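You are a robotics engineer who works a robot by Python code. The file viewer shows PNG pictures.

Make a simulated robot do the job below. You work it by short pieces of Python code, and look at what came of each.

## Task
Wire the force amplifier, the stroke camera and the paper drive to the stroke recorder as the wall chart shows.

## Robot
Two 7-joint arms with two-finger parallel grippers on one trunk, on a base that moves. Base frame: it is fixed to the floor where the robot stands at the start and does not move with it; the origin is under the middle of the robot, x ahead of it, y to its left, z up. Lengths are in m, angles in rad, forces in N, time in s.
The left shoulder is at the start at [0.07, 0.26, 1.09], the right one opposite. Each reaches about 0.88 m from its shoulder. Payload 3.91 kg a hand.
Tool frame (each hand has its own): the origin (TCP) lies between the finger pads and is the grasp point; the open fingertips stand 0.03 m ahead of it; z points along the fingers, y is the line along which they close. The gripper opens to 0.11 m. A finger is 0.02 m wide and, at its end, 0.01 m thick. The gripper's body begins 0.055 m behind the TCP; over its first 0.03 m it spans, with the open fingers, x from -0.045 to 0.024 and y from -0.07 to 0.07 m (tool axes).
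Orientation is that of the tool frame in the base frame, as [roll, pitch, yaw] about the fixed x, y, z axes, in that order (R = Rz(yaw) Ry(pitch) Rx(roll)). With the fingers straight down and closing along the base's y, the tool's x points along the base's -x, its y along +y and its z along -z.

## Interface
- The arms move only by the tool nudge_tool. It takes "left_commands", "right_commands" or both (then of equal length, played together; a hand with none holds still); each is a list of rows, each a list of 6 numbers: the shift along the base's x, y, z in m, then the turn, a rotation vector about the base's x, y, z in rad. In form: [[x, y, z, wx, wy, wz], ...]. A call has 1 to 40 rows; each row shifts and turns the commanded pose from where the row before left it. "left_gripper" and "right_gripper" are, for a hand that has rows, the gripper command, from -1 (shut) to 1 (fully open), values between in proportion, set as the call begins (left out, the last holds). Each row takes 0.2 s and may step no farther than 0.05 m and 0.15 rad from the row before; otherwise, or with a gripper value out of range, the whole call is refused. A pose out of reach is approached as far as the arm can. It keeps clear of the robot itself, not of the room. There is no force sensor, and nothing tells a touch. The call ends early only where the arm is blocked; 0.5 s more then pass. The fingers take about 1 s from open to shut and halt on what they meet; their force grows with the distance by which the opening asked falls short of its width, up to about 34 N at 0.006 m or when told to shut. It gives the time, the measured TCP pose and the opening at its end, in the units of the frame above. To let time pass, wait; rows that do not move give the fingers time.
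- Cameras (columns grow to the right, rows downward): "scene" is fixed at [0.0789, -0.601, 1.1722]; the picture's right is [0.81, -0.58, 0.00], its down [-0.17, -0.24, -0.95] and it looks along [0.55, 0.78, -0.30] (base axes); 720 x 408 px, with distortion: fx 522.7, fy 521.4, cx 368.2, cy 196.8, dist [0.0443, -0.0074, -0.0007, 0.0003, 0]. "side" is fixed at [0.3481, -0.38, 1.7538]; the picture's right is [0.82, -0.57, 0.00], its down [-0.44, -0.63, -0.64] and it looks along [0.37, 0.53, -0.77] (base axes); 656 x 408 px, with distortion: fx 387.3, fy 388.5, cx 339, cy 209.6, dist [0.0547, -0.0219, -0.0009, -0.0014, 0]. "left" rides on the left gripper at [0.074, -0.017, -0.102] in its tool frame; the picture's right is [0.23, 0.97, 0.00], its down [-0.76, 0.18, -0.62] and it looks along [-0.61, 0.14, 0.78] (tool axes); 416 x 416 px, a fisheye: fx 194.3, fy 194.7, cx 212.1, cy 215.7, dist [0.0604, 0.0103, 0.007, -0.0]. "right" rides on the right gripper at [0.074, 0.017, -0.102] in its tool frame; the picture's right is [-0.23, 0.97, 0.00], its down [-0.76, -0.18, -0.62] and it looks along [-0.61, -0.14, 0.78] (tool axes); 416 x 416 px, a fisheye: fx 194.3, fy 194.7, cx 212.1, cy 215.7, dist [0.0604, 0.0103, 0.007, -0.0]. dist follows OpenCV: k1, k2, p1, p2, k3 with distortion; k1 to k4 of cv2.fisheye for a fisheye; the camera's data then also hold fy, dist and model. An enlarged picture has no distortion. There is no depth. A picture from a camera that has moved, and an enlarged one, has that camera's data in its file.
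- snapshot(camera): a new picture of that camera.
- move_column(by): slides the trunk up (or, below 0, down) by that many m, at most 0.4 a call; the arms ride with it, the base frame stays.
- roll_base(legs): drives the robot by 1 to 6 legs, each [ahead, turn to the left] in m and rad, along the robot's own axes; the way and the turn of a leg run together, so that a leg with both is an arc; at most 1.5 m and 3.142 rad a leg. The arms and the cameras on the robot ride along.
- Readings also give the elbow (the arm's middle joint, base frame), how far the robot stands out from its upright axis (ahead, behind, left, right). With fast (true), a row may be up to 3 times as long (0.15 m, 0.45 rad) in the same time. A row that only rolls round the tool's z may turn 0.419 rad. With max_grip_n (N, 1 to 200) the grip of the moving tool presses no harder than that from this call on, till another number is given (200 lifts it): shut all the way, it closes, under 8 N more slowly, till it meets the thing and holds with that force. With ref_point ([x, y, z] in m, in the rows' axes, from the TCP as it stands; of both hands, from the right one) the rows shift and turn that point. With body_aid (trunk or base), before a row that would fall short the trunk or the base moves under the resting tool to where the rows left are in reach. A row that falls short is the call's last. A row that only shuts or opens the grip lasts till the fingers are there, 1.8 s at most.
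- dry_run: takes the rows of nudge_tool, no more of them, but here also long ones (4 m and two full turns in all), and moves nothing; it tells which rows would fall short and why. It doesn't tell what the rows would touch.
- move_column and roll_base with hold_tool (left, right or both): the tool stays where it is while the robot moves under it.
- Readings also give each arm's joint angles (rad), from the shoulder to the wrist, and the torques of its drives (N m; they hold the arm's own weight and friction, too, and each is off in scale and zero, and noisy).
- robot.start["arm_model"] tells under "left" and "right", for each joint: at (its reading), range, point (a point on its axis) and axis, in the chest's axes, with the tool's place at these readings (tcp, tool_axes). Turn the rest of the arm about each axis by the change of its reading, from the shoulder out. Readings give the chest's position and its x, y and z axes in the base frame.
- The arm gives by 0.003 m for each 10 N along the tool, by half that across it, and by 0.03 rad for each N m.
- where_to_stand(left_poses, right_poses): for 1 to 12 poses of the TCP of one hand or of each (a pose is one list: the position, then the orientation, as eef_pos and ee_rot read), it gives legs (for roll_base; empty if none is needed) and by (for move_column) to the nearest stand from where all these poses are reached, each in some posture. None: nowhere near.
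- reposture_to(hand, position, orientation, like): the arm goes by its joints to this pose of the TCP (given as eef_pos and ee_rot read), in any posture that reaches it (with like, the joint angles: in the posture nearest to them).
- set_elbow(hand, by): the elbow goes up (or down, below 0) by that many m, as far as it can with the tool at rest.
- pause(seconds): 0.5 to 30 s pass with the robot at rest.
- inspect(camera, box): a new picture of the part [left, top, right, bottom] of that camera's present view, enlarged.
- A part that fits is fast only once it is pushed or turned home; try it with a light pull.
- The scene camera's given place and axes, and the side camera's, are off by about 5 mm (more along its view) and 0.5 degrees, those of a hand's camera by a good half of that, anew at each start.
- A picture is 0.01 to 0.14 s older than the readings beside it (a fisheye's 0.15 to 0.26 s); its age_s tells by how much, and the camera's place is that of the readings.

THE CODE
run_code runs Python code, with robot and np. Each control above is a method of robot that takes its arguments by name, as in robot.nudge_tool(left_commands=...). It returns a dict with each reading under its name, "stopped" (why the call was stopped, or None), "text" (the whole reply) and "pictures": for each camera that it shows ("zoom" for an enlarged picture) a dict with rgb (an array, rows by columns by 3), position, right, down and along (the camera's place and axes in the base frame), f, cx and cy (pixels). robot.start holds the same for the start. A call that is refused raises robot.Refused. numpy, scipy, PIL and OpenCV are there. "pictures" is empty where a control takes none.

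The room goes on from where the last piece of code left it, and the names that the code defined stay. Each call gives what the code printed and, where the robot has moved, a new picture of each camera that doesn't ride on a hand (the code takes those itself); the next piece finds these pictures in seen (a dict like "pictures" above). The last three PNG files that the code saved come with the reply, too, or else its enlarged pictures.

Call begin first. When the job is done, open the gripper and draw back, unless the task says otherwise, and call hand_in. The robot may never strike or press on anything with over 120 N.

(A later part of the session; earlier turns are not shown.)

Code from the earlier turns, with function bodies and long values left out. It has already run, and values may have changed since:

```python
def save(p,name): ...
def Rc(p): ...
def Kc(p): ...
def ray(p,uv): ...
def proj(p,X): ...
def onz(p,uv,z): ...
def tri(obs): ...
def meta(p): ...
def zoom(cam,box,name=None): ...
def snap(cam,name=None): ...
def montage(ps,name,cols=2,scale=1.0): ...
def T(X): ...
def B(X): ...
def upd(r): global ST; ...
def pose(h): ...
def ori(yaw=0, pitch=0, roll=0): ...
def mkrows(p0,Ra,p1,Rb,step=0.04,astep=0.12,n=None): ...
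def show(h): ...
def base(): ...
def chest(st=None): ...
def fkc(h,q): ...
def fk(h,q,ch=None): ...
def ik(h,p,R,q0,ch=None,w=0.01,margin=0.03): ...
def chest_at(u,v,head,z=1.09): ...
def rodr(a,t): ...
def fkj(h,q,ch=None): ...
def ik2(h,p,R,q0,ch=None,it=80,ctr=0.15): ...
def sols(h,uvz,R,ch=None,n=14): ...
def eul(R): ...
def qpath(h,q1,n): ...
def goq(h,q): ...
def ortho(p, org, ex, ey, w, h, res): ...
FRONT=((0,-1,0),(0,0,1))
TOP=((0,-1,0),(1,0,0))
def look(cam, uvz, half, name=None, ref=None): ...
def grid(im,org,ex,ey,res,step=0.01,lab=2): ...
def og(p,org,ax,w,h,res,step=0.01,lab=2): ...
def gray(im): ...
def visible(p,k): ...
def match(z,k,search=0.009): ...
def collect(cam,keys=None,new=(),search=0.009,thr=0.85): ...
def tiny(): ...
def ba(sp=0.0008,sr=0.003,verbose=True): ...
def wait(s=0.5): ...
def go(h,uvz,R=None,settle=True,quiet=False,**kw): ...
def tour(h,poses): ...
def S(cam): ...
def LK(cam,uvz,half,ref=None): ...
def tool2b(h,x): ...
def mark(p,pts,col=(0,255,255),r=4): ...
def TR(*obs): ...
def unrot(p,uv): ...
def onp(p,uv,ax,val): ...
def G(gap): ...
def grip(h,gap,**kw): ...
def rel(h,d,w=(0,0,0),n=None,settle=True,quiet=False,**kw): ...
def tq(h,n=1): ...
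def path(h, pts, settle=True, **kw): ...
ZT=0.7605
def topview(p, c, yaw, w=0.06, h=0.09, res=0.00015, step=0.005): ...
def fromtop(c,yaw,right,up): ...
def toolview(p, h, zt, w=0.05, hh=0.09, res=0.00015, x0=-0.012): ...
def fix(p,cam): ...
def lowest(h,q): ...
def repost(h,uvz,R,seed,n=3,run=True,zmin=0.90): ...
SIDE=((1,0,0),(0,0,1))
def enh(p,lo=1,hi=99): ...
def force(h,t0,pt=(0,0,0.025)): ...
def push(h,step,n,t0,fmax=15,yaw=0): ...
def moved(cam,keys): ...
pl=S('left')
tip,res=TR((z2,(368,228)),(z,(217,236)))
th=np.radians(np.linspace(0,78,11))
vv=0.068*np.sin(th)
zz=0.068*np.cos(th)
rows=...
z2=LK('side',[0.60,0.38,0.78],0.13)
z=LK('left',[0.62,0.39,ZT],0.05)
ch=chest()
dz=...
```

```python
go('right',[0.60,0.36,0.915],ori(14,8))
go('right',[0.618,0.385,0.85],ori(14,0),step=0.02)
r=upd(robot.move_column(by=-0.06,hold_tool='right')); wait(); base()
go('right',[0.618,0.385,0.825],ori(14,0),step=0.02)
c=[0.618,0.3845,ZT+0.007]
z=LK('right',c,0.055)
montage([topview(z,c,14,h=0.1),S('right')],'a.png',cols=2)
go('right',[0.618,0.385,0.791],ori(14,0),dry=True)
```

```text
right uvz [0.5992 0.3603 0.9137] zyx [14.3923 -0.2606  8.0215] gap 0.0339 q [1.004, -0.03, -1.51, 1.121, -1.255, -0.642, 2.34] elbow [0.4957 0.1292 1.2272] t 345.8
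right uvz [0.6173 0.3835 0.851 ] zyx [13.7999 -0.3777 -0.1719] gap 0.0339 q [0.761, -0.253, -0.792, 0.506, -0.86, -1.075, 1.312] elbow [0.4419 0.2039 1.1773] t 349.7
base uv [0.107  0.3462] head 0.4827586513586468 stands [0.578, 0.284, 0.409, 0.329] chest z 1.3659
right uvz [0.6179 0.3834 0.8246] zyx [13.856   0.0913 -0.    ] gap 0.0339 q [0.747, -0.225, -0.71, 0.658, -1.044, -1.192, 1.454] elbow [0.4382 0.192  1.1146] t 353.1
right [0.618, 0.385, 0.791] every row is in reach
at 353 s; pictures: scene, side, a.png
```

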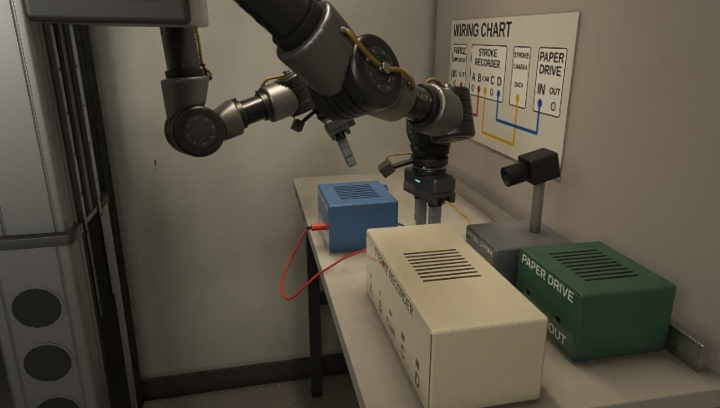

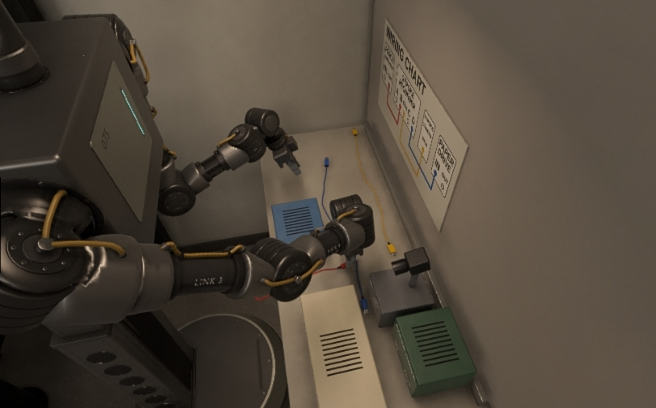

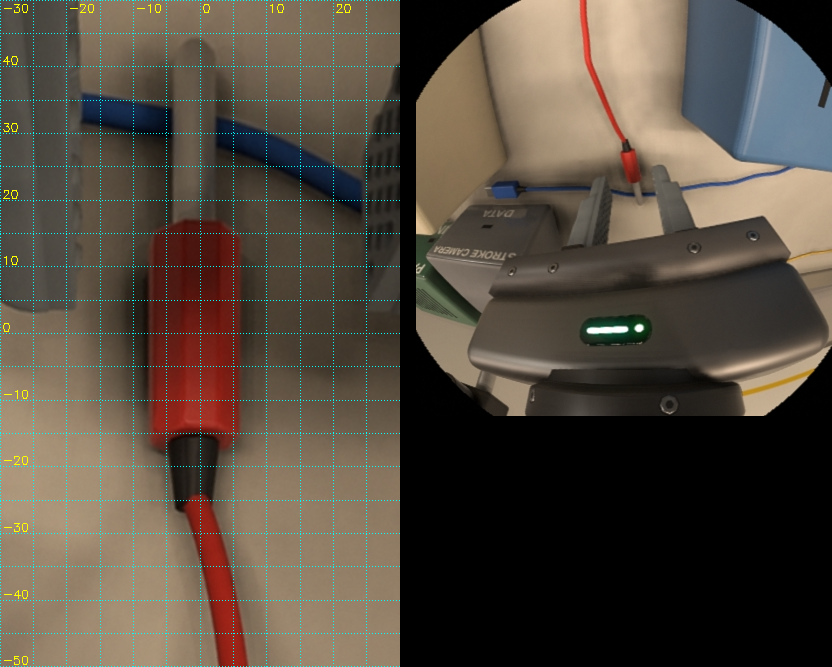

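```python
g=fromtop(c,14,-0.8,-1)
t0=tq('right')
go('right',[g[0],g[1],0.803],ori(14,0),step=0.01); print(force('right',t0))
go('right',[g[0],g[1],0.7917],ori(14,0),step=0.006); print(force('right',t0))
grip('right',0,max_grip_n=200)
rel('right',[0,0,0.04],n=4)
zb=LK('right',tool2b('right',[-0.012,0,0.025]),0.04); z3=LK('side',tool2b('right',[-0.012,0,0.025]),0.06)
montage([toolview(zb,'right',0.0245),z3],'a.png',cols=2)
```

```text
right uvz [0.6168 0.3862 0.8038] zyx [13.856   0.0913 -0.    ] gap 0.0339 q [0.749, -0.237, -0.764, 0.579, -0.923, -1.119, 1.365] elbow [0.4372 0.1958 1.1184] t 354.7
[-0.7908  0.4741  0.1646]
right uvz [0.616  0.3841 0.7917] zyx [14.2571  0.1485 -0.    ] gap 0.0339 q [0.752, -0.246, -0.789, 0.522, -0.859, -1.073, 1.302] elbow [0.4357 0.1998 1.1182] t 356.4
[-0.4571  0.7878 -0.4359]
right gap 0.0127
right uvz [0.6158 0.3832 0.8312] zyx [14.2571  0.1485 -0.    ] gap 0.0127 q [0.74, -0.225, -0.684, 0.686, -1.08, -1.225, 1.47] elbow [0.4403 0.1907 1.1117] t 359.6
at 360 s; pictures: scene, side, a.png
```

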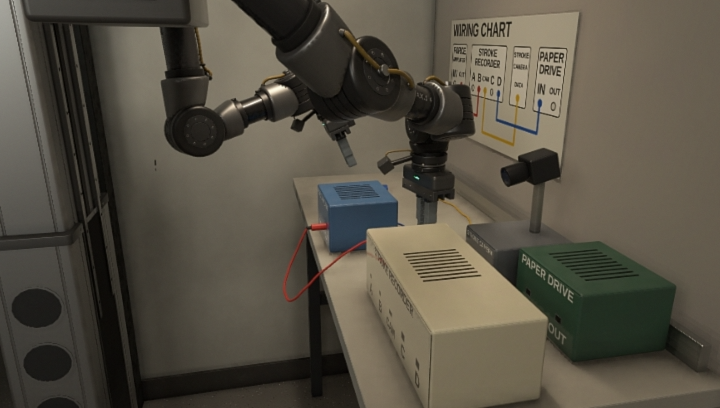

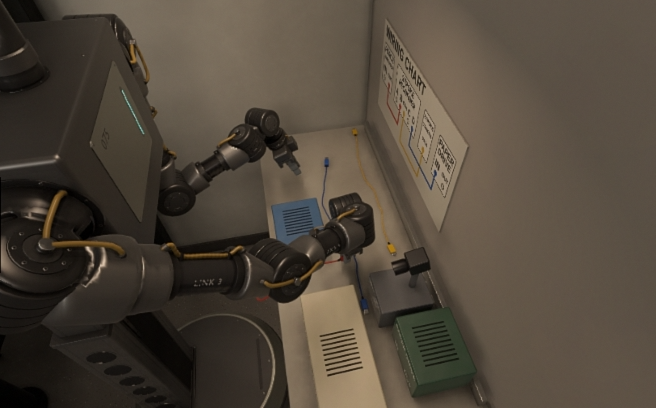

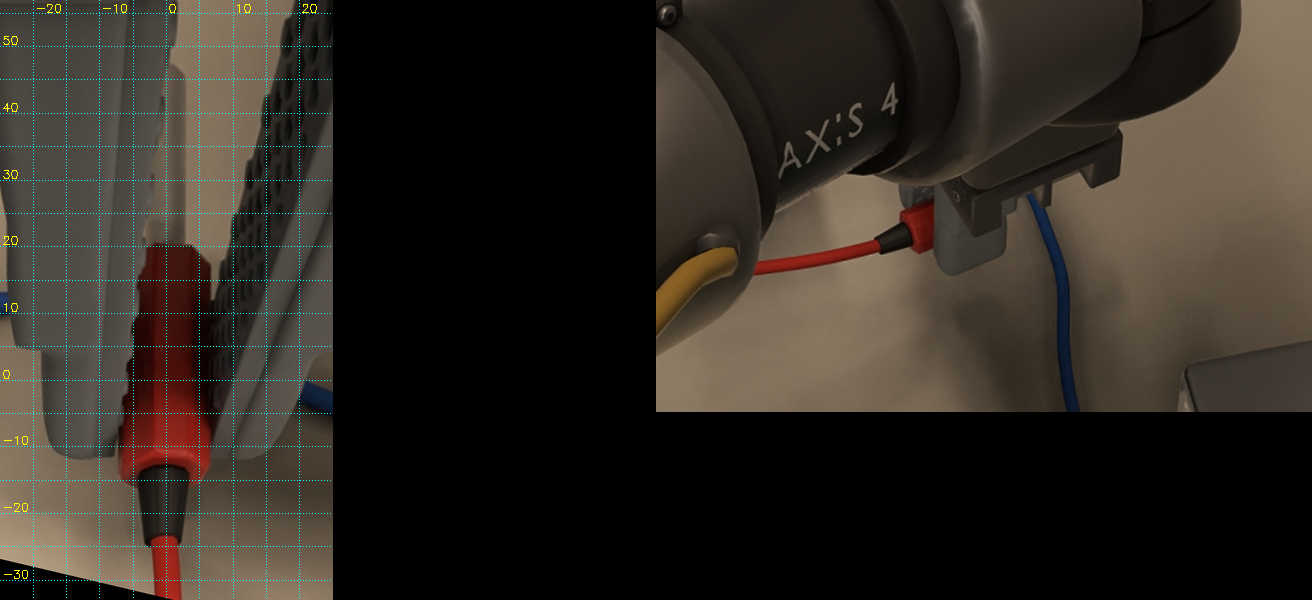

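```python
go('right',[0.60,0.36,0.85],ori(10,3),step=0.02)
r=upd(robot.move_column(by=0.058,hold_tool='right')); wait(); base(); show('right')
go('right',[0.48,0.345,0.86],ori(5,5),step=0.02)
go('right',[0.385,0.32,0.86],ori(0,5),step=0.02)
go('right',[0.395,0.161,0.832],ori(0.4,0),step=0.02)
z3=LK('scene',[0.45,0.16,0.806],0.05); a=LK('right',[0.46,0.16,0.80],0.035)
montage([z3,np.rot90(a['rgb'],2)],'a.png')
go('left',[0.40,0.50,0.92],ori(-60,35),dry=True)
```

```text
right uvz [0.6005 0.3599 0.8499] zyx [10.0154 -0.0339  2.9794] gap 0.0127 q [0.628, -0.175, -0.555, 0.953, -1.332, -1.396, 1.719] elbow [0.4151 0.1669 1.0842] t 361.4
base uv [0.107  0.3462] head 0.4827586513586468 stands [0.541, 0.284, 0.409, 0.324] chest z 1.422
right uvz [0.6006 0.3601 0.8497] zyx [10.0669 -0.1484  2.9221] gap 0.0127 q [0.639, -0.131, -0.777, 0.838, -0.99, -1.183, 1.52] elbow [0.4166 0.1578 1.1351] t 363.4
right uvz [0.4807 0.3464 0.8611] zyx [ 4.8263 -0.3762  5.214 ] gap 0.0127 q [0.225, -0.098, -0.576, 1.408, -1.185, -1.578, 1.689] elbow [0.2837 0.1409 1.0638] t 366.1
right uvz [0.3854 0.3189 0.8605] zyx [0.1841 0.2622 4.7556] gap 0.0127 q [-0.051, -0.045, -0.548, 1.709, -1.185, -1.684, 1.726] elbow [0.181  0.1188 1.0457] t 368.5
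right uvz [0.3948 0.1604 0.8297] zyx [0.1052 0.034  0.2865] gap 0.0127 q [-0.202, -0.03, 0.03, 1.791, -1.197, -1.595, 1.164] elbow [0.1315 0.0955 1.0453] t 371.5
left [0.4, 0.5, 0.92] left hand would fall short: row 5, 6, 7, 8, 9 (row 5: the arm would meet the robot's body; short by 0.003 m and 0.017 rad; another posture of the arm reaches the last pose; with body_aid the robot looks for a place from which the rows are in reach)
at 372 s; pictures: scene, side, a.png
```

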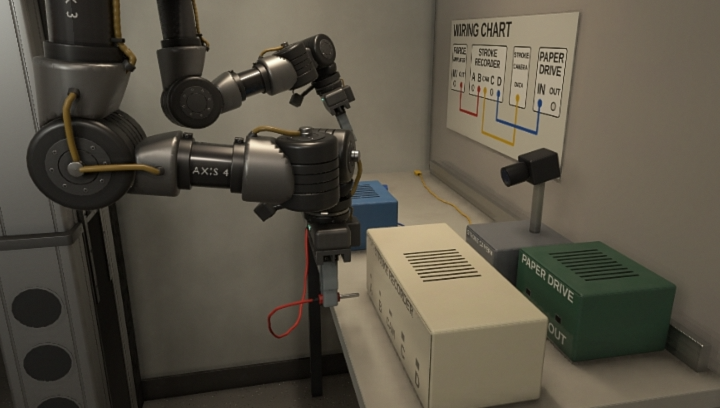

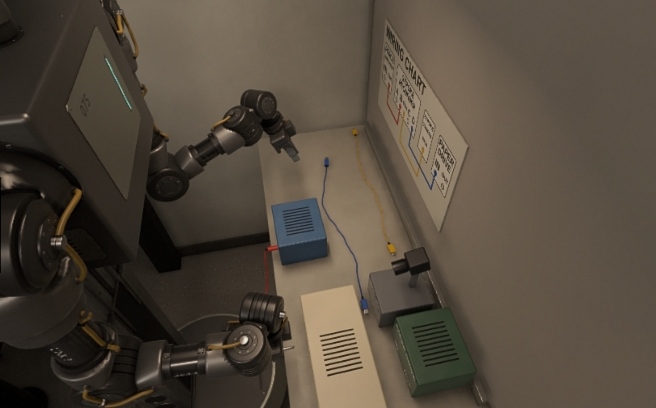

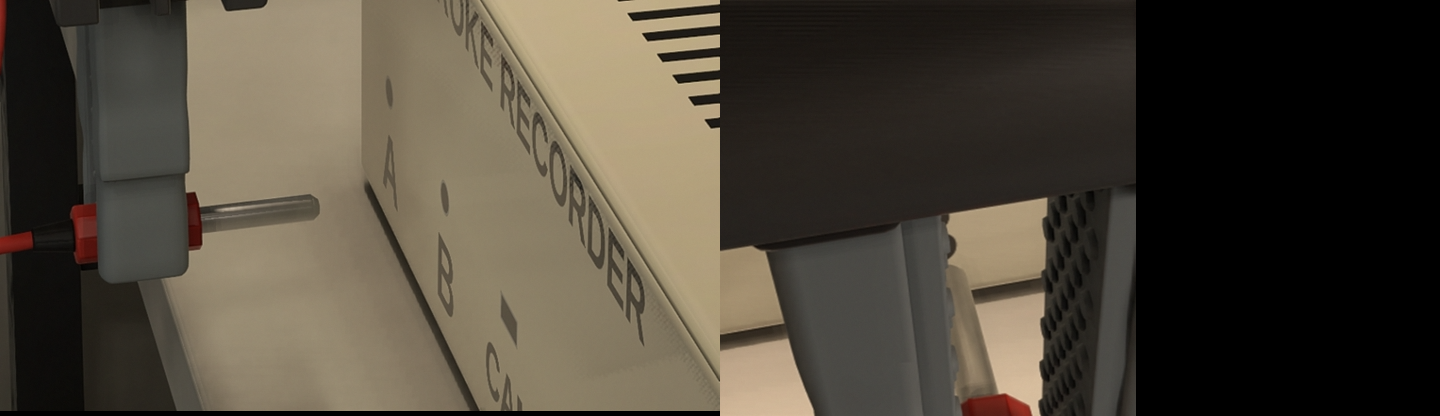

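```python
rel('right',[0.024,0,0.001],n=4)
def cmp(h,obs,c,half=0.02,name='a.png'):
    a=LK(h,c,half); ims=[np.rot90(enh(a)['rgb'],2),og(enh(a),c,FRONT,0.028,0.028,0.00007,0.002,5)]
    b=LK(obs,np.array(c)-[0.008,0,0],half); ims.append(og(enh(b),np.array(c)-[0.012,0,0],SIDE,0.042,0.028,0.00007,0.002,5))
    montage(ims,name,cols=3); return a,b
sB=np.array([0.4714,0.1606,0.8065])
a,b=cmp('right','scene',sB)
```

```text
right uvz [0.4176 0.16   0.8324] zyx [0.1052 0.034  0.2865] gap 0.0127 q [-0.147, -0.052, 0.058, 1.745, -1.187, -1.616, 1.122] elbow [0.1513 0.1022 1.0431] t 373.3
at 373 s; pictures: scene, side, a.png
```

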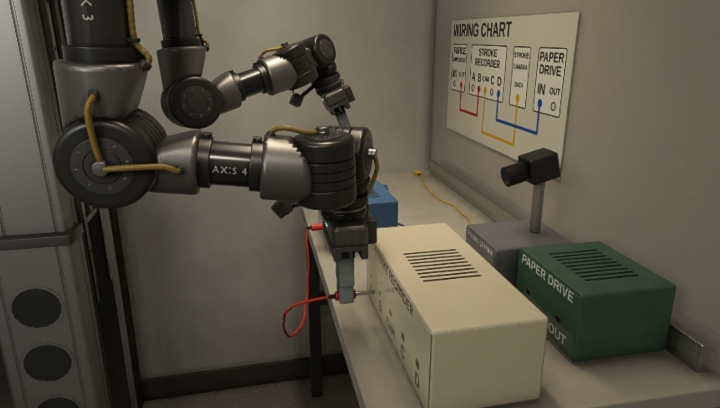

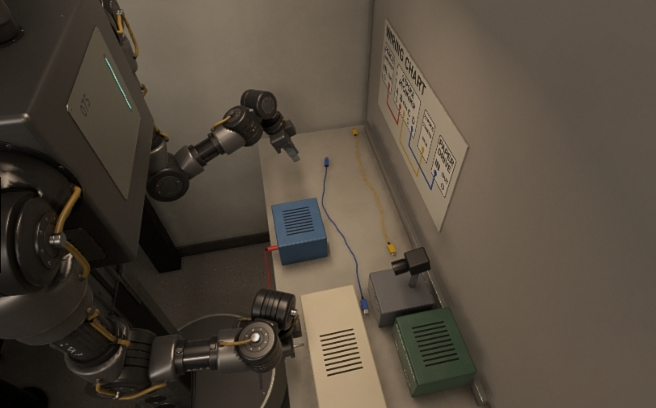

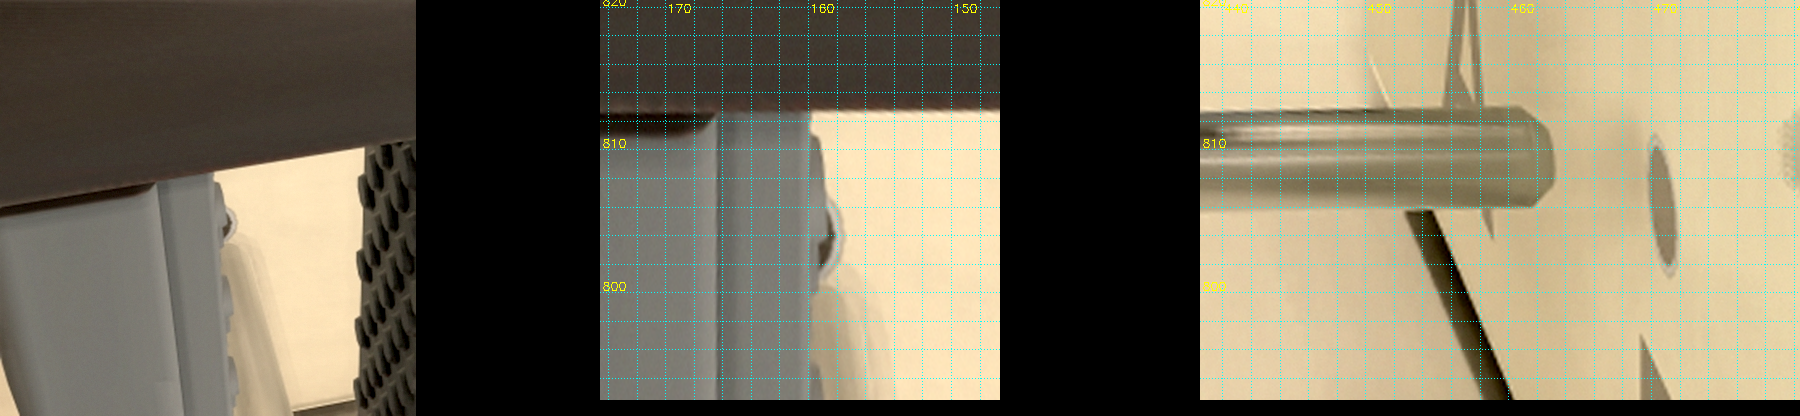

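```python
rel('right',[0.004,0.0012,-0.0041],n=3)
a,b=cmp('right','scene',sB)
```

```text
right uvz [0.4217 0.1611 0.8291] zyx [0.1052 0.034  0.2865] gap 0.0127 q [-0.133, -0.026, 0.023, 1.721, -1.171, -1.595, 1.148] elbow [0.1576 0.0953 1.0406] t 374.8
at 375 s; pictures: scene, side, a.png
```

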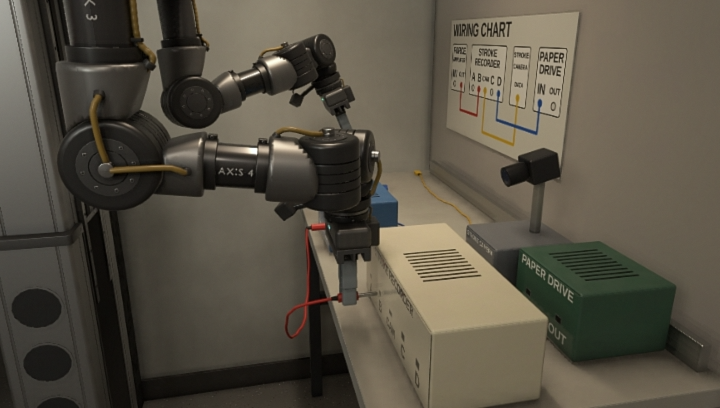

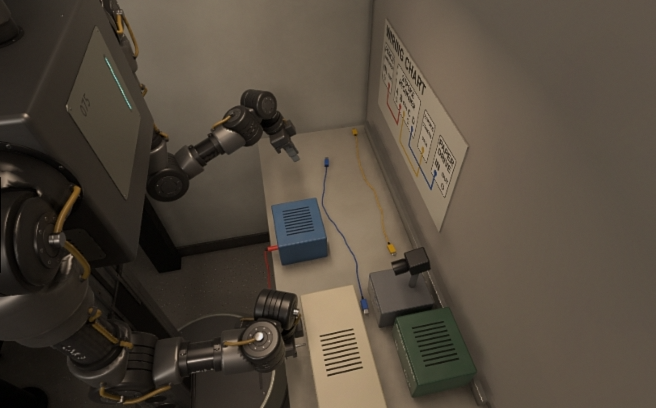

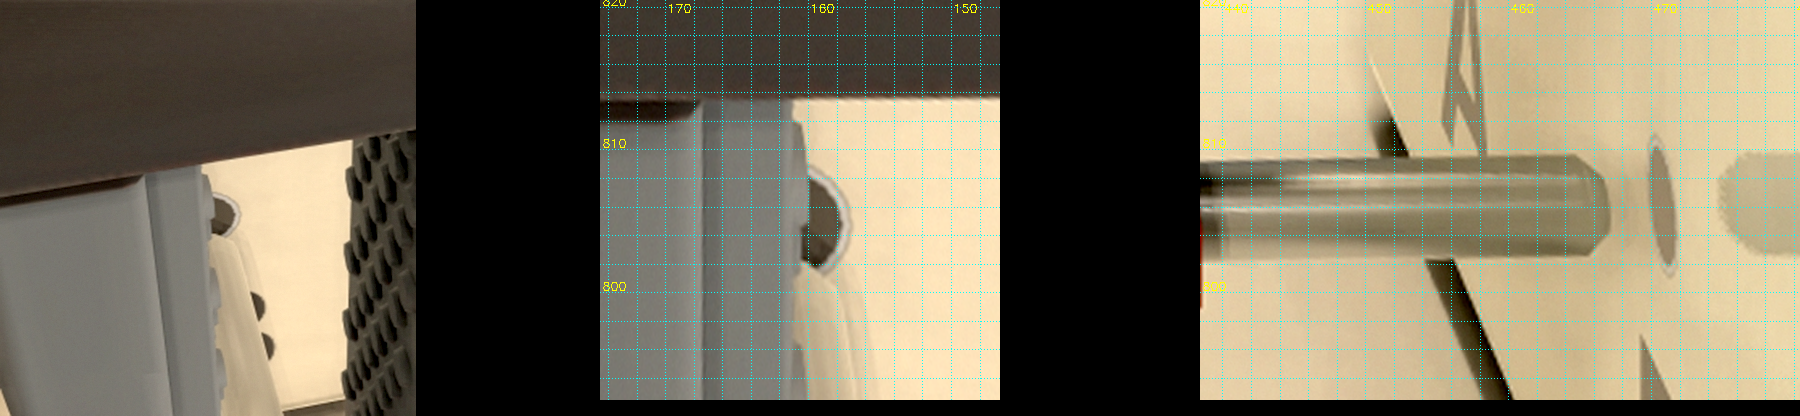

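```python
t0=tq('right')
push('right',0.003,9,t0,12,0.4)
a,b=cmp('right','scene',sB)
```

```text
[425.7 161.  829. ] F [0.1 0.1 0.8]
   [428.3 163.2 828.2] F [ 0.5 -0.1 -0.2]
   [430.2 161.5 826.8] F [0.1 0.3 0.3]
   [434.6 162.5 827.1] F [ 2.5  0.1 -2.2]
   [439.5 161.8 829.5] F [ 1.9 -0.2 -3.8]
   [439.  162.1 828.8] F [ 4.   0.4 -2.8]
   [442.3 161.9 828.1] F [ 3.4  0.9 -1.7]
   [445.5 162.5 829. ] F [ 6.   0.5 -3.5]
   [445.3 162.1 828.3] F [10.6  0.8 -5.6]
at 387 s; pictures: scene, side, a.png
```

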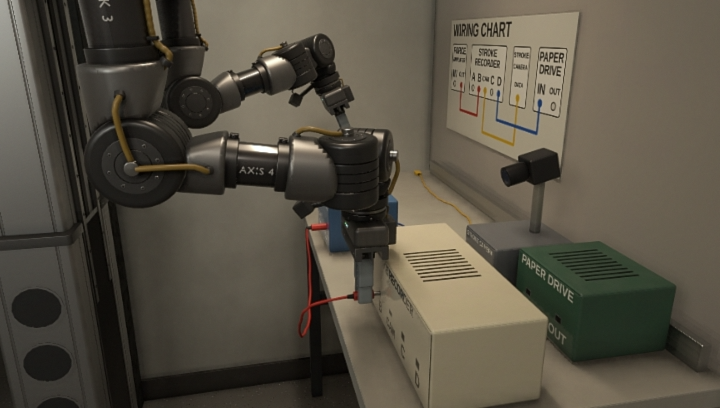

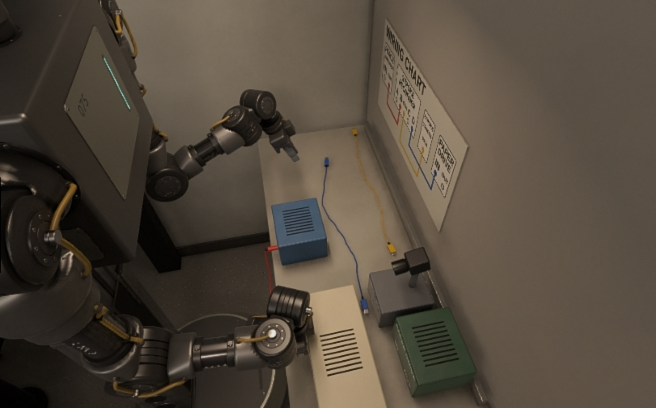

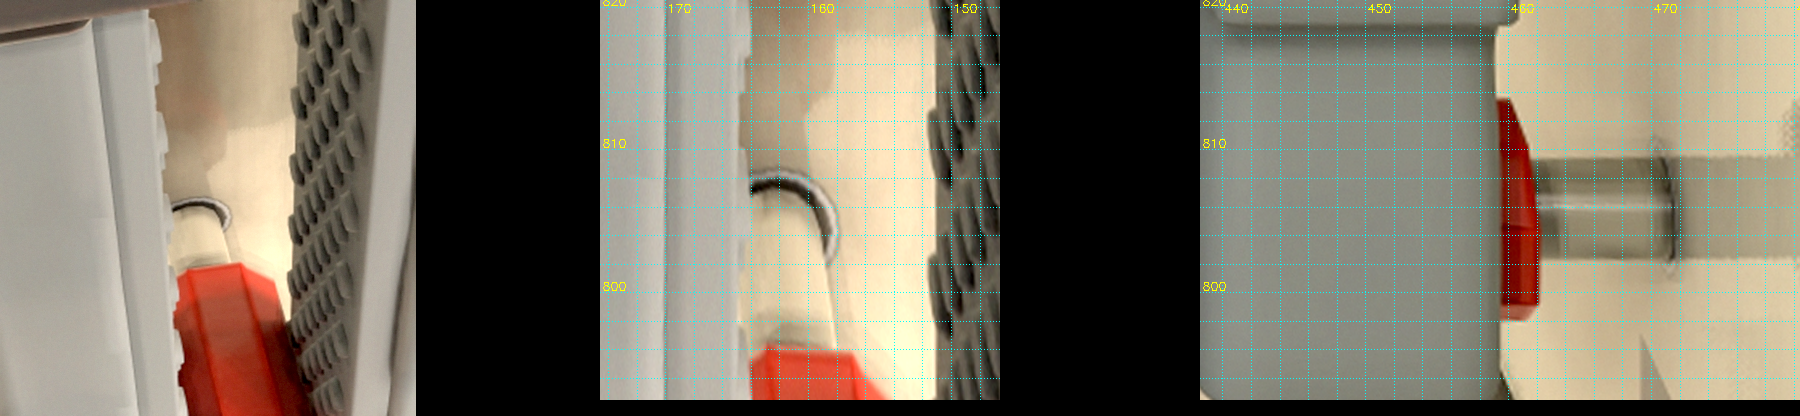

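```python
rel('right',[0,0,0.0007],quiet=True); print(force('right',t0))
push('right',0.0015,12,t0,17,0.4)
a,b=cmp('right','scene',sB)
moved('scene',['C','D','v4'])
```

```text
[11.2165  1.0443 -3.4911]
   [445.7 162.1 828.5] F [12.7  0.6 -4.6]
   [449.  161.6 829.5] F [10.   0.3 -3.3]
   [450.5 161.5 828.6] F [10.   0.7 -2.6]
   [452.5 161.1 829.3] F [10.5  0.9 -4. ]
   [454.2 161.7 829.1] F [10.4  0.8 -3.8]
   [455.2 161.3 827.9] F [10.1  0.6 -2.3]
   [455.6 161.5 828.9] F [10.4  0.5 -2. ]
   [456.  161.5 829.6] F [12.3  0.8 -2.9]
   [456.2 161.5 829.7] F [16.6  0.2 -3.9]
   [456.2 161.5 829.7] F [20.8  1.1 -7.4]
C [ 0.  -0.2  0.1] 0.98; D [ 0.  -0.1  0.1] 0.99; v4 [ 0.  -0.1  0. ] 0.98;
at 400 s; pictures: scene, side, a.png
```

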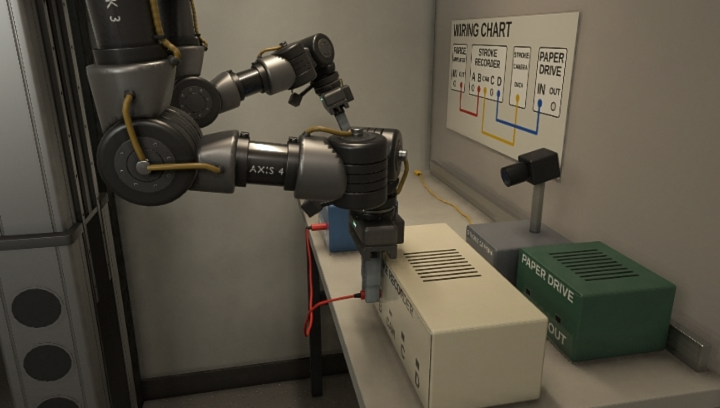

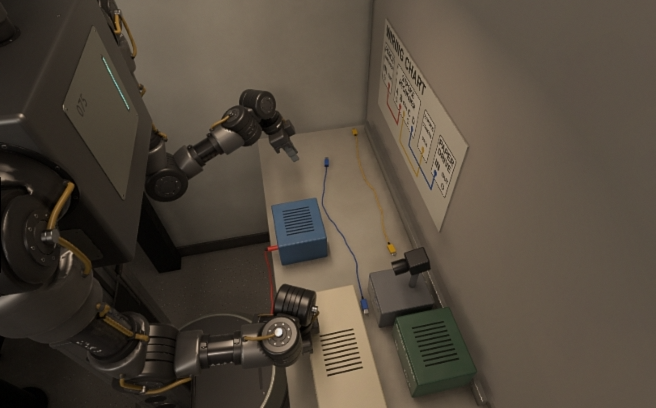

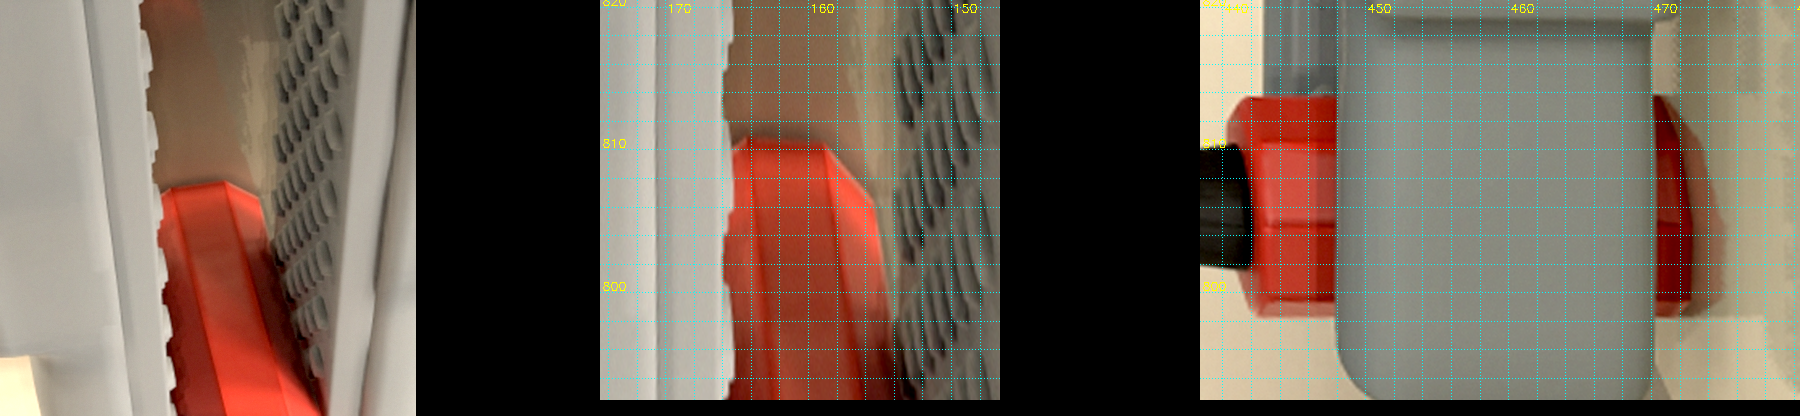

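```python
def pulltest(h,t0,yaw,fp=3.5,fr=10):
    d=np.array([np.cos(np.radians(yaw)),np.sin(np.radians(yaw)),0]); u0=T(pose(h)[0])@d; n=0
    for i in range(14):
        F=force(h,t0)@d
        if F<-fp: break
        s=0.002 if F>3 else 0.001; rel(h,-d*s,n=2,quiet=True); n+=s
    print('pull',F.round(1),'moved mm',((T(pose(h)[0])@d-u0)*1000).round(1),'cmd',round(n*1000))
    for i in range(10):
        rel(h,d*0.0015,n=2,quiet=True); F=force(h,t0)@d
        if F>fr: break
    print('reseat',F.round(1),((T(pose(h)[0])@d-u0)*1000).round(1))
    for i in range(8):
        rel(h,-d*0.0015,n=2,quiet=True); F=force(h,t0)@d
        if F<3.5: break
    print('relax',force(h,t0).round(1),((T(pose(h)[0])@d-u0)*1000).round(1))
pulltest('right',t0,0.4)
grip('right',0.03)
rel('right',[-0.002,0,0.07],n=5)
b=LK('scene',[0.455,0.161,0.806],0.03)
montage([enh(b)],'a.png',cols=1)
```

```text
pull -5.2 moved mm -0.4 cmd 12
reseat 11.4 -0.2
relax [ 1.8  0.2 -0.4] -0.3
right gap 0.0297
right uvz [0.4523 0.1622 0.9007] zyx [0.2772 0.1485 0.1146] gap 0.0297 q [-0.143, -0.056, -0.112, 1.946, -0.288, -1.819, 0.384] elbow [0.1527 0.1117 1.0442] t 421.3
at 421 s; pictures: scene, side, a.png
```

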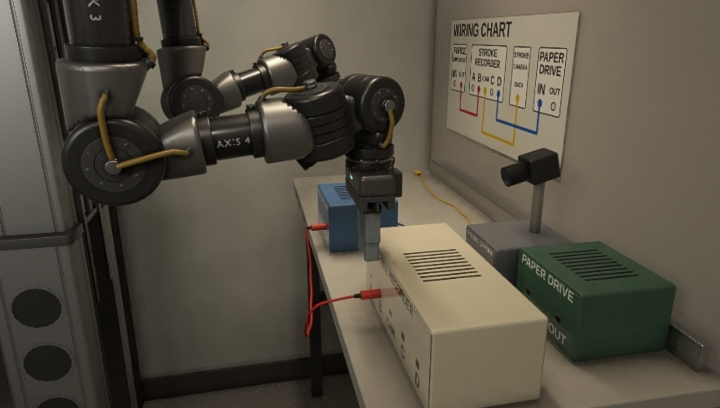

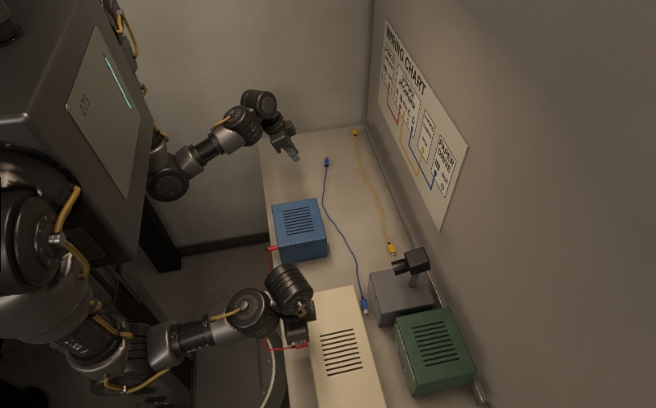

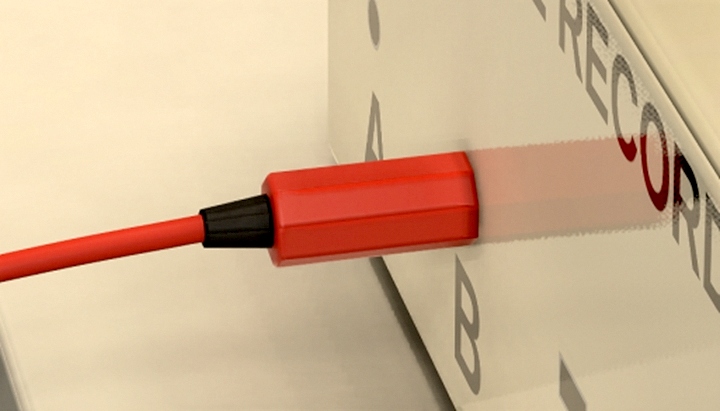

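```python
P=T(pose('right')[0])
z=LK('scene',P+[0,0,0.08],0.14)
def prof(z,dv):
    im=ortho(z,P+[0,dv,0.085],*SIDE,0.22,0.26,0.0004); return grid(im,[0,0,0.085],*SIDE,0.0004,0.01,2)
go('left',[0.70,0.52,0.95],ori(-20,25))
pl=S('left'); y1=LK('left',[0.765,0.413,ZT+0.005],0.035,pl)
montage([prof(enh(z),-0.03),prof(enh(z),-0.065),y1],'a.png',cols=3)
```

```text
Traceback (most recent call last):
  File "code77", line 6, in <module>
    go('left',[0.70,0.52,0.95],ori(-20,25))
    ~~^^^^^^^^^^^^^^^^^^^^^^^^^^^^^^^^^^^^^
  File "code29", line 5, in go
    r=_go(h,uvz,R,quiet=True,**kw)
  File "code20", line 8, in go
    if 'every row' not in t: raise RuntimeError(t)
                             ^^^^^^^^^^^^^^^^^^^^^
RuntimeError: left hand would fall short: row 7 (row 7: the arm would meet the robot's body; short by 0.024 m and 0.035 rad; another posture of the arm reaches the last pose; with body_aid the robot looks for a place from which the rows are in reach)
at 421 s; pictures: scene, side, 1257_zoom.png
```

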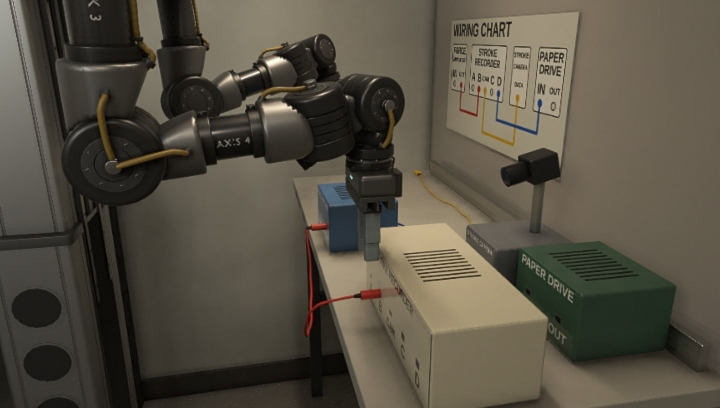

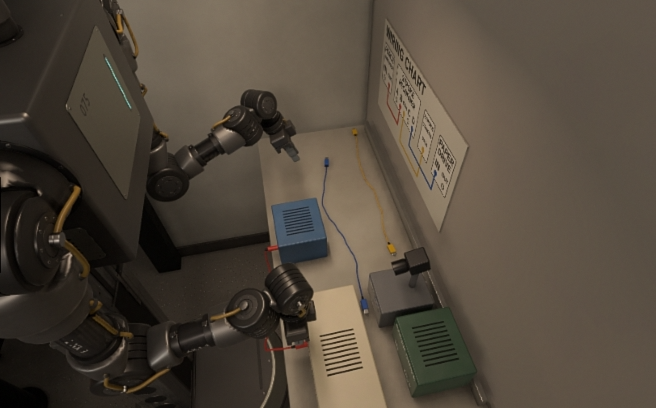

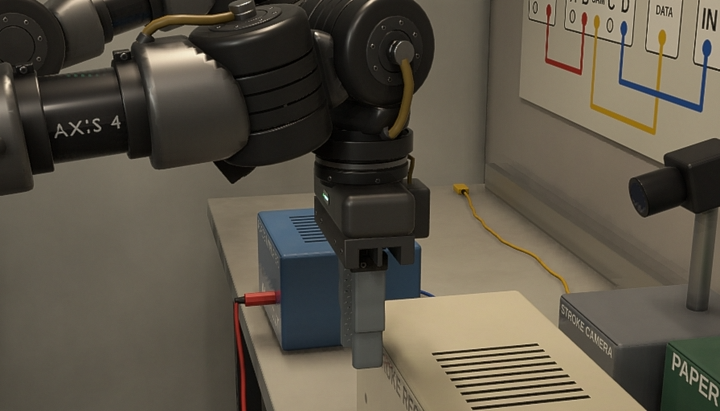

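```python
def elbow(h,by):
    r=upd(robot.set_elbow(hand=h,by=by)); wait(); show(h)
montage([prof(enh(z),-0.02),prof(enh(z),-0.06)],'b.png',cols=2)
go('left',[0.60,0.68,0.96],ori(-10,22))
go('left',[0.68,0.54,0.93],ori(-30,20),dry=True)
```

```text
left uvz [0.5987 0.6833 0.9618] zyx [-9.7128 -0.1907 22.1163] gap 0.0199 q [0.155, -0.122, 0.307, 1.847, 0.379, -1.621, -0.867] elbow [0.2566 0.5716 1.0557] t 422.9
left [0.68, 0.54, 0.93] every row is in reach
at 423 s; pictures: scene, side, b.png
```

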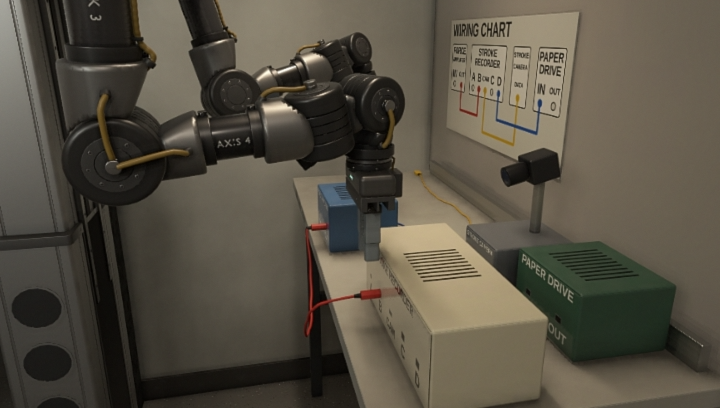

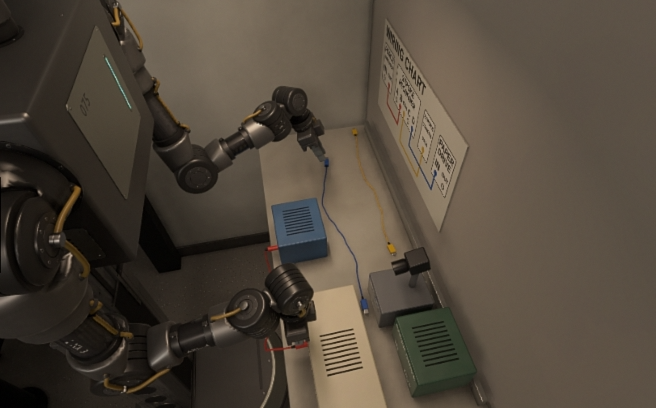

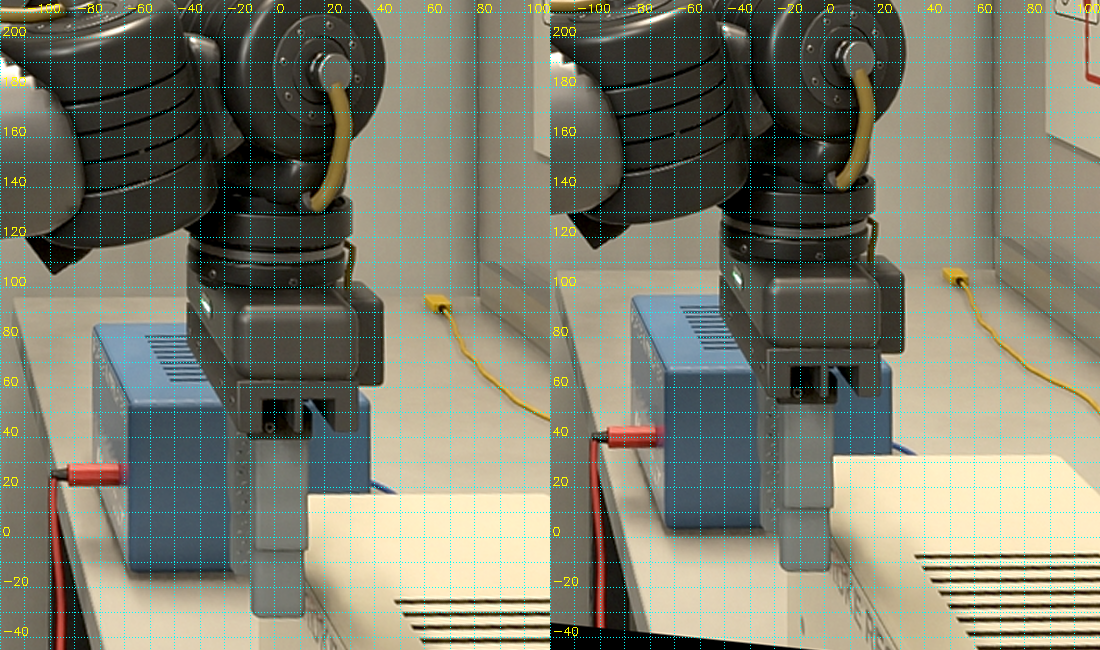

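```python
go('right',[0.45,0.06,0.93],ori(0,15))
go('left',[0.68,0.54,0.93],ori(-30,20))
go('left',[0.72,0.44,0.87],ori(-10,12),step=0.025,grip=G(0.08))
pl=S('left'); y1=LK('left',[0.768,0.413,ZT+0.005],0.035,pl); y2=LK('side',[0.768,0.413,ZT+0.005],0.05)
montage([y1,y2,pl],'a.png',cols=3)
```

```text
right uvz [0.4513 0.0606 0.9275] zyx [-0.1623 -0.1436 14.897 ] gap 0.0297 q [-0.26, -0.161, 0.264, 2.15, -0.223, -1.607, -0.077] elbow [0.1093 0.1379 1.0537] t 425.3
left uvz [0.6814 0.5419 0.9287] zyx [-29.9488  -0.0859  19.7671] gap 0.0199 q [0.314, -0.169, 0.129, 1.473, -0.023, -1.487, -0.606] elbow [0.3168 0.5431 1.0754] t 427.9
left uvz [0.7192 0.4389 0.8717] zyx [-10.1076   0.2012  12.1468] gap 0.08 q [0.539, -0.223, -0.222, 0.885, 0.309, -1.236, -0.188] elbow [0.386  0.5136 1.1234] t 430.1
at 430 s; pictures: scene, side, a.png
```

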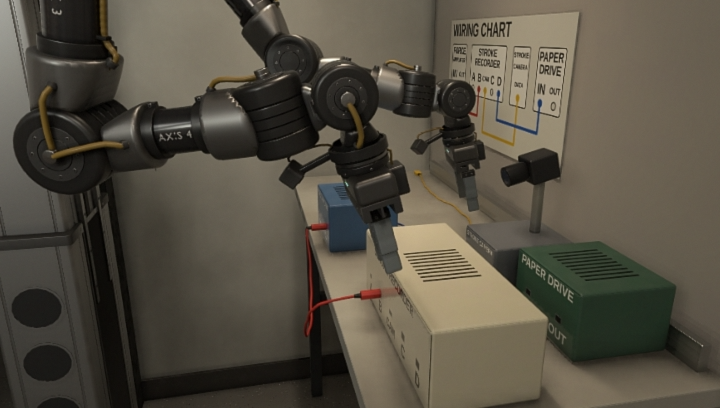

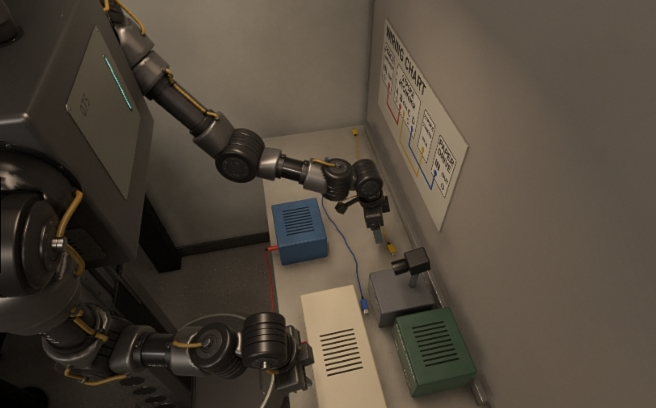

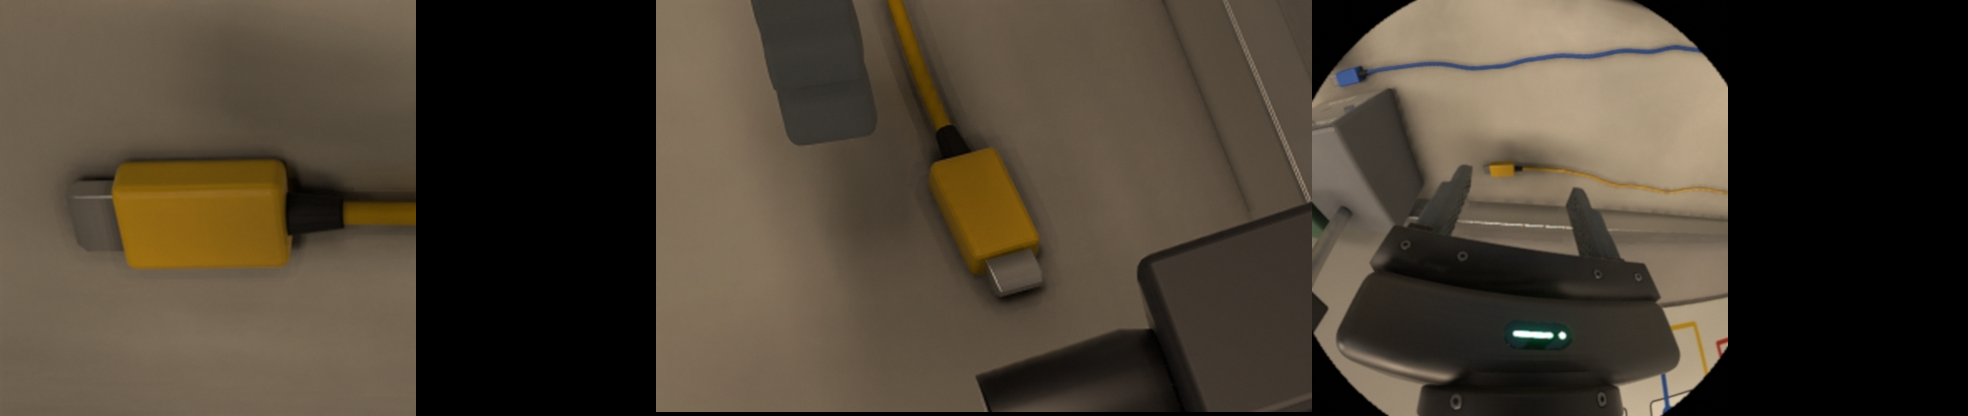

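```python
print('scale',[ (onp(y1,uv,2,ZT+0.006)*1000).round(1) for uv in [(71,205),(118,205),(288,213),(343,213)]])
go('left',[0.66,0.40,0.88],ori(-60,5),grip=G(0.026),step=0.025)
go('left',[0.645,0.365,0.85],ori(-85,0),step=0.02)
pl=S('left'); z=LK('left',[0.645,0.33,ZT],0.10,pl)
montage([og(z,[0.645,0.33,ZT+0.002],TOP,0.22,0.12,0.0003),pl],'a.png')
go('left',[0.645,0.365,0.792],ori(-85,0),dry=True)
```

```text
scale [array([766.9, 387.8, 766.5]), array([766.2, 396.2, 766.5]), array([765.6, 426.3, 766.5]), array([764.8, 436. , 766.5])]
left uvz [0.6606 0.4005 0.8788] zyx [-60.0583  -0.0338   4.6983] gap 0.0279 q [0.463, -0.197, -0.281, 1.049, -0.103, -1.484, -0.614] elbow [0.3641 0.5242 1.1051] t 433.0
left uvz [0.6441 0.3651 0.85  ] zyx [-84.8073   0.034   -0.    ] gap 0.0264 q [0.538, -0.218, -0.422, 0.827, -0.241, -1.398, -0.778] elbow [0.3882 0.5121 1.1239] t 434.9
left [0.645, 0.365, 0.792] left hand would fall short: row 2 (row 2: the arm would meet the robot's body; short by 0.007 m and 0.0 rad; the last pose is in reach with the trunk moved by -0.1 m; with body_aid the robot looks for a place from which the rows are in reach)
at 435 s; pictures: scene, side, a.png
```

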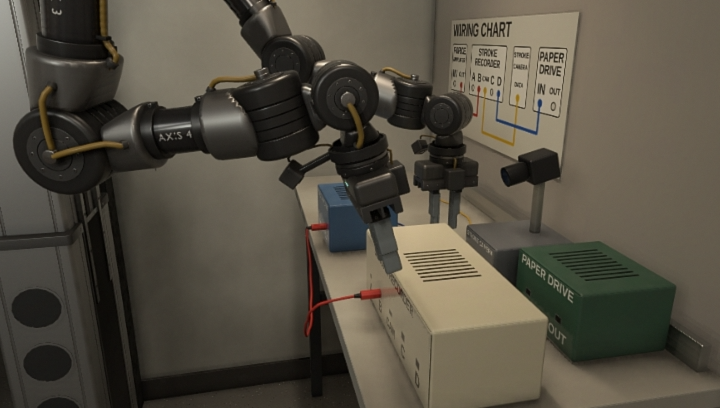

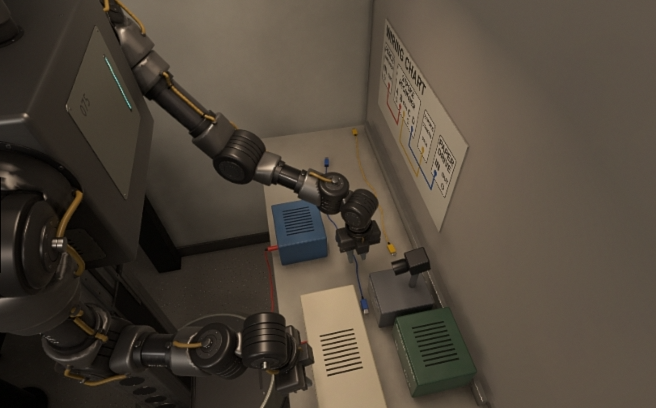

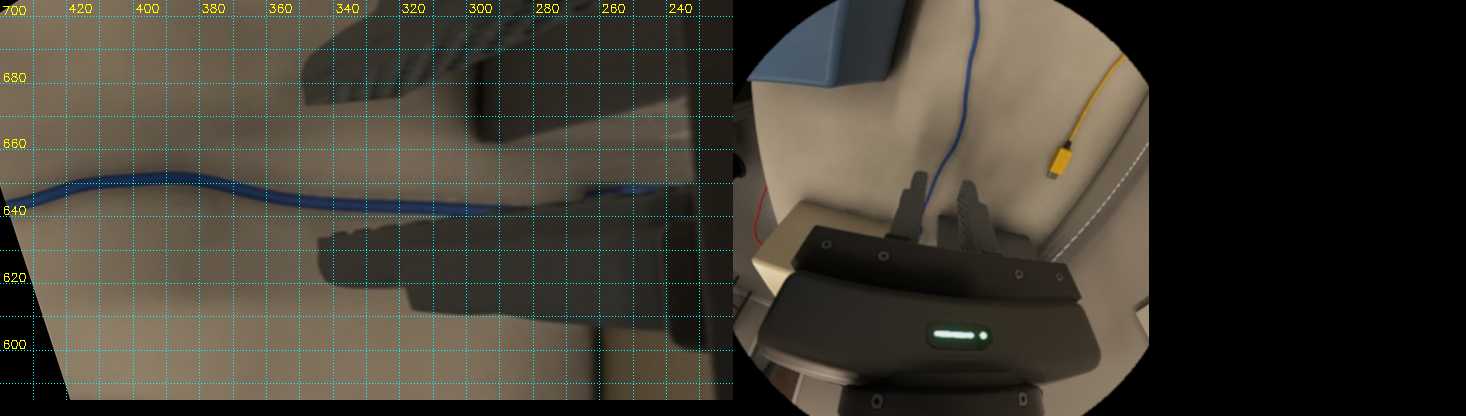

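```python
PARKR=([0.40,0.02,0.99],ori(45,30))
go('right',*PARKR)
r=upd(robot.move_column(by=-0.08,hold_tool='left')); wait(); base(); show('left')
go('left',[0.647,0.367,0.80],ori(-98,0),step=0.02)
z=LK('left',[0.647,0.367,ZT],0.04)
t0=tq('left')
go('left',[0.647,0.367,0.7917],ori(-98,0),step=0.02); print(force('left',t0))
montage([z,LK('left',[0.647,0.367,ZT],0.04)],'a.png')
```

```text
Traceback (most recent call last):
  File "code81", line 3, in <module>
    go('right',*PARKR)
    ~~^^^^^^^^^^^^^^^^
  File "code29", line 5, in go
    r=_go(h,uvz,R,quiet=True,**kw)
  File "code20", line 8, in go
    if 'every row' not in t: raise RuntimeError(t)
                             ^^^^^^^^^^^^^^^^^^^^^
RuntimeError: right hand would fall short: row 7 (row 7: joint 5, 6 at its end (1 is at the shoulder); short by 0.013 m and 0.122 rad; another posture of the arm reaches the last pose; with body_aid the robot looks for a place from which the rows are in reach)
at 435 s; pictures: scene, side
```

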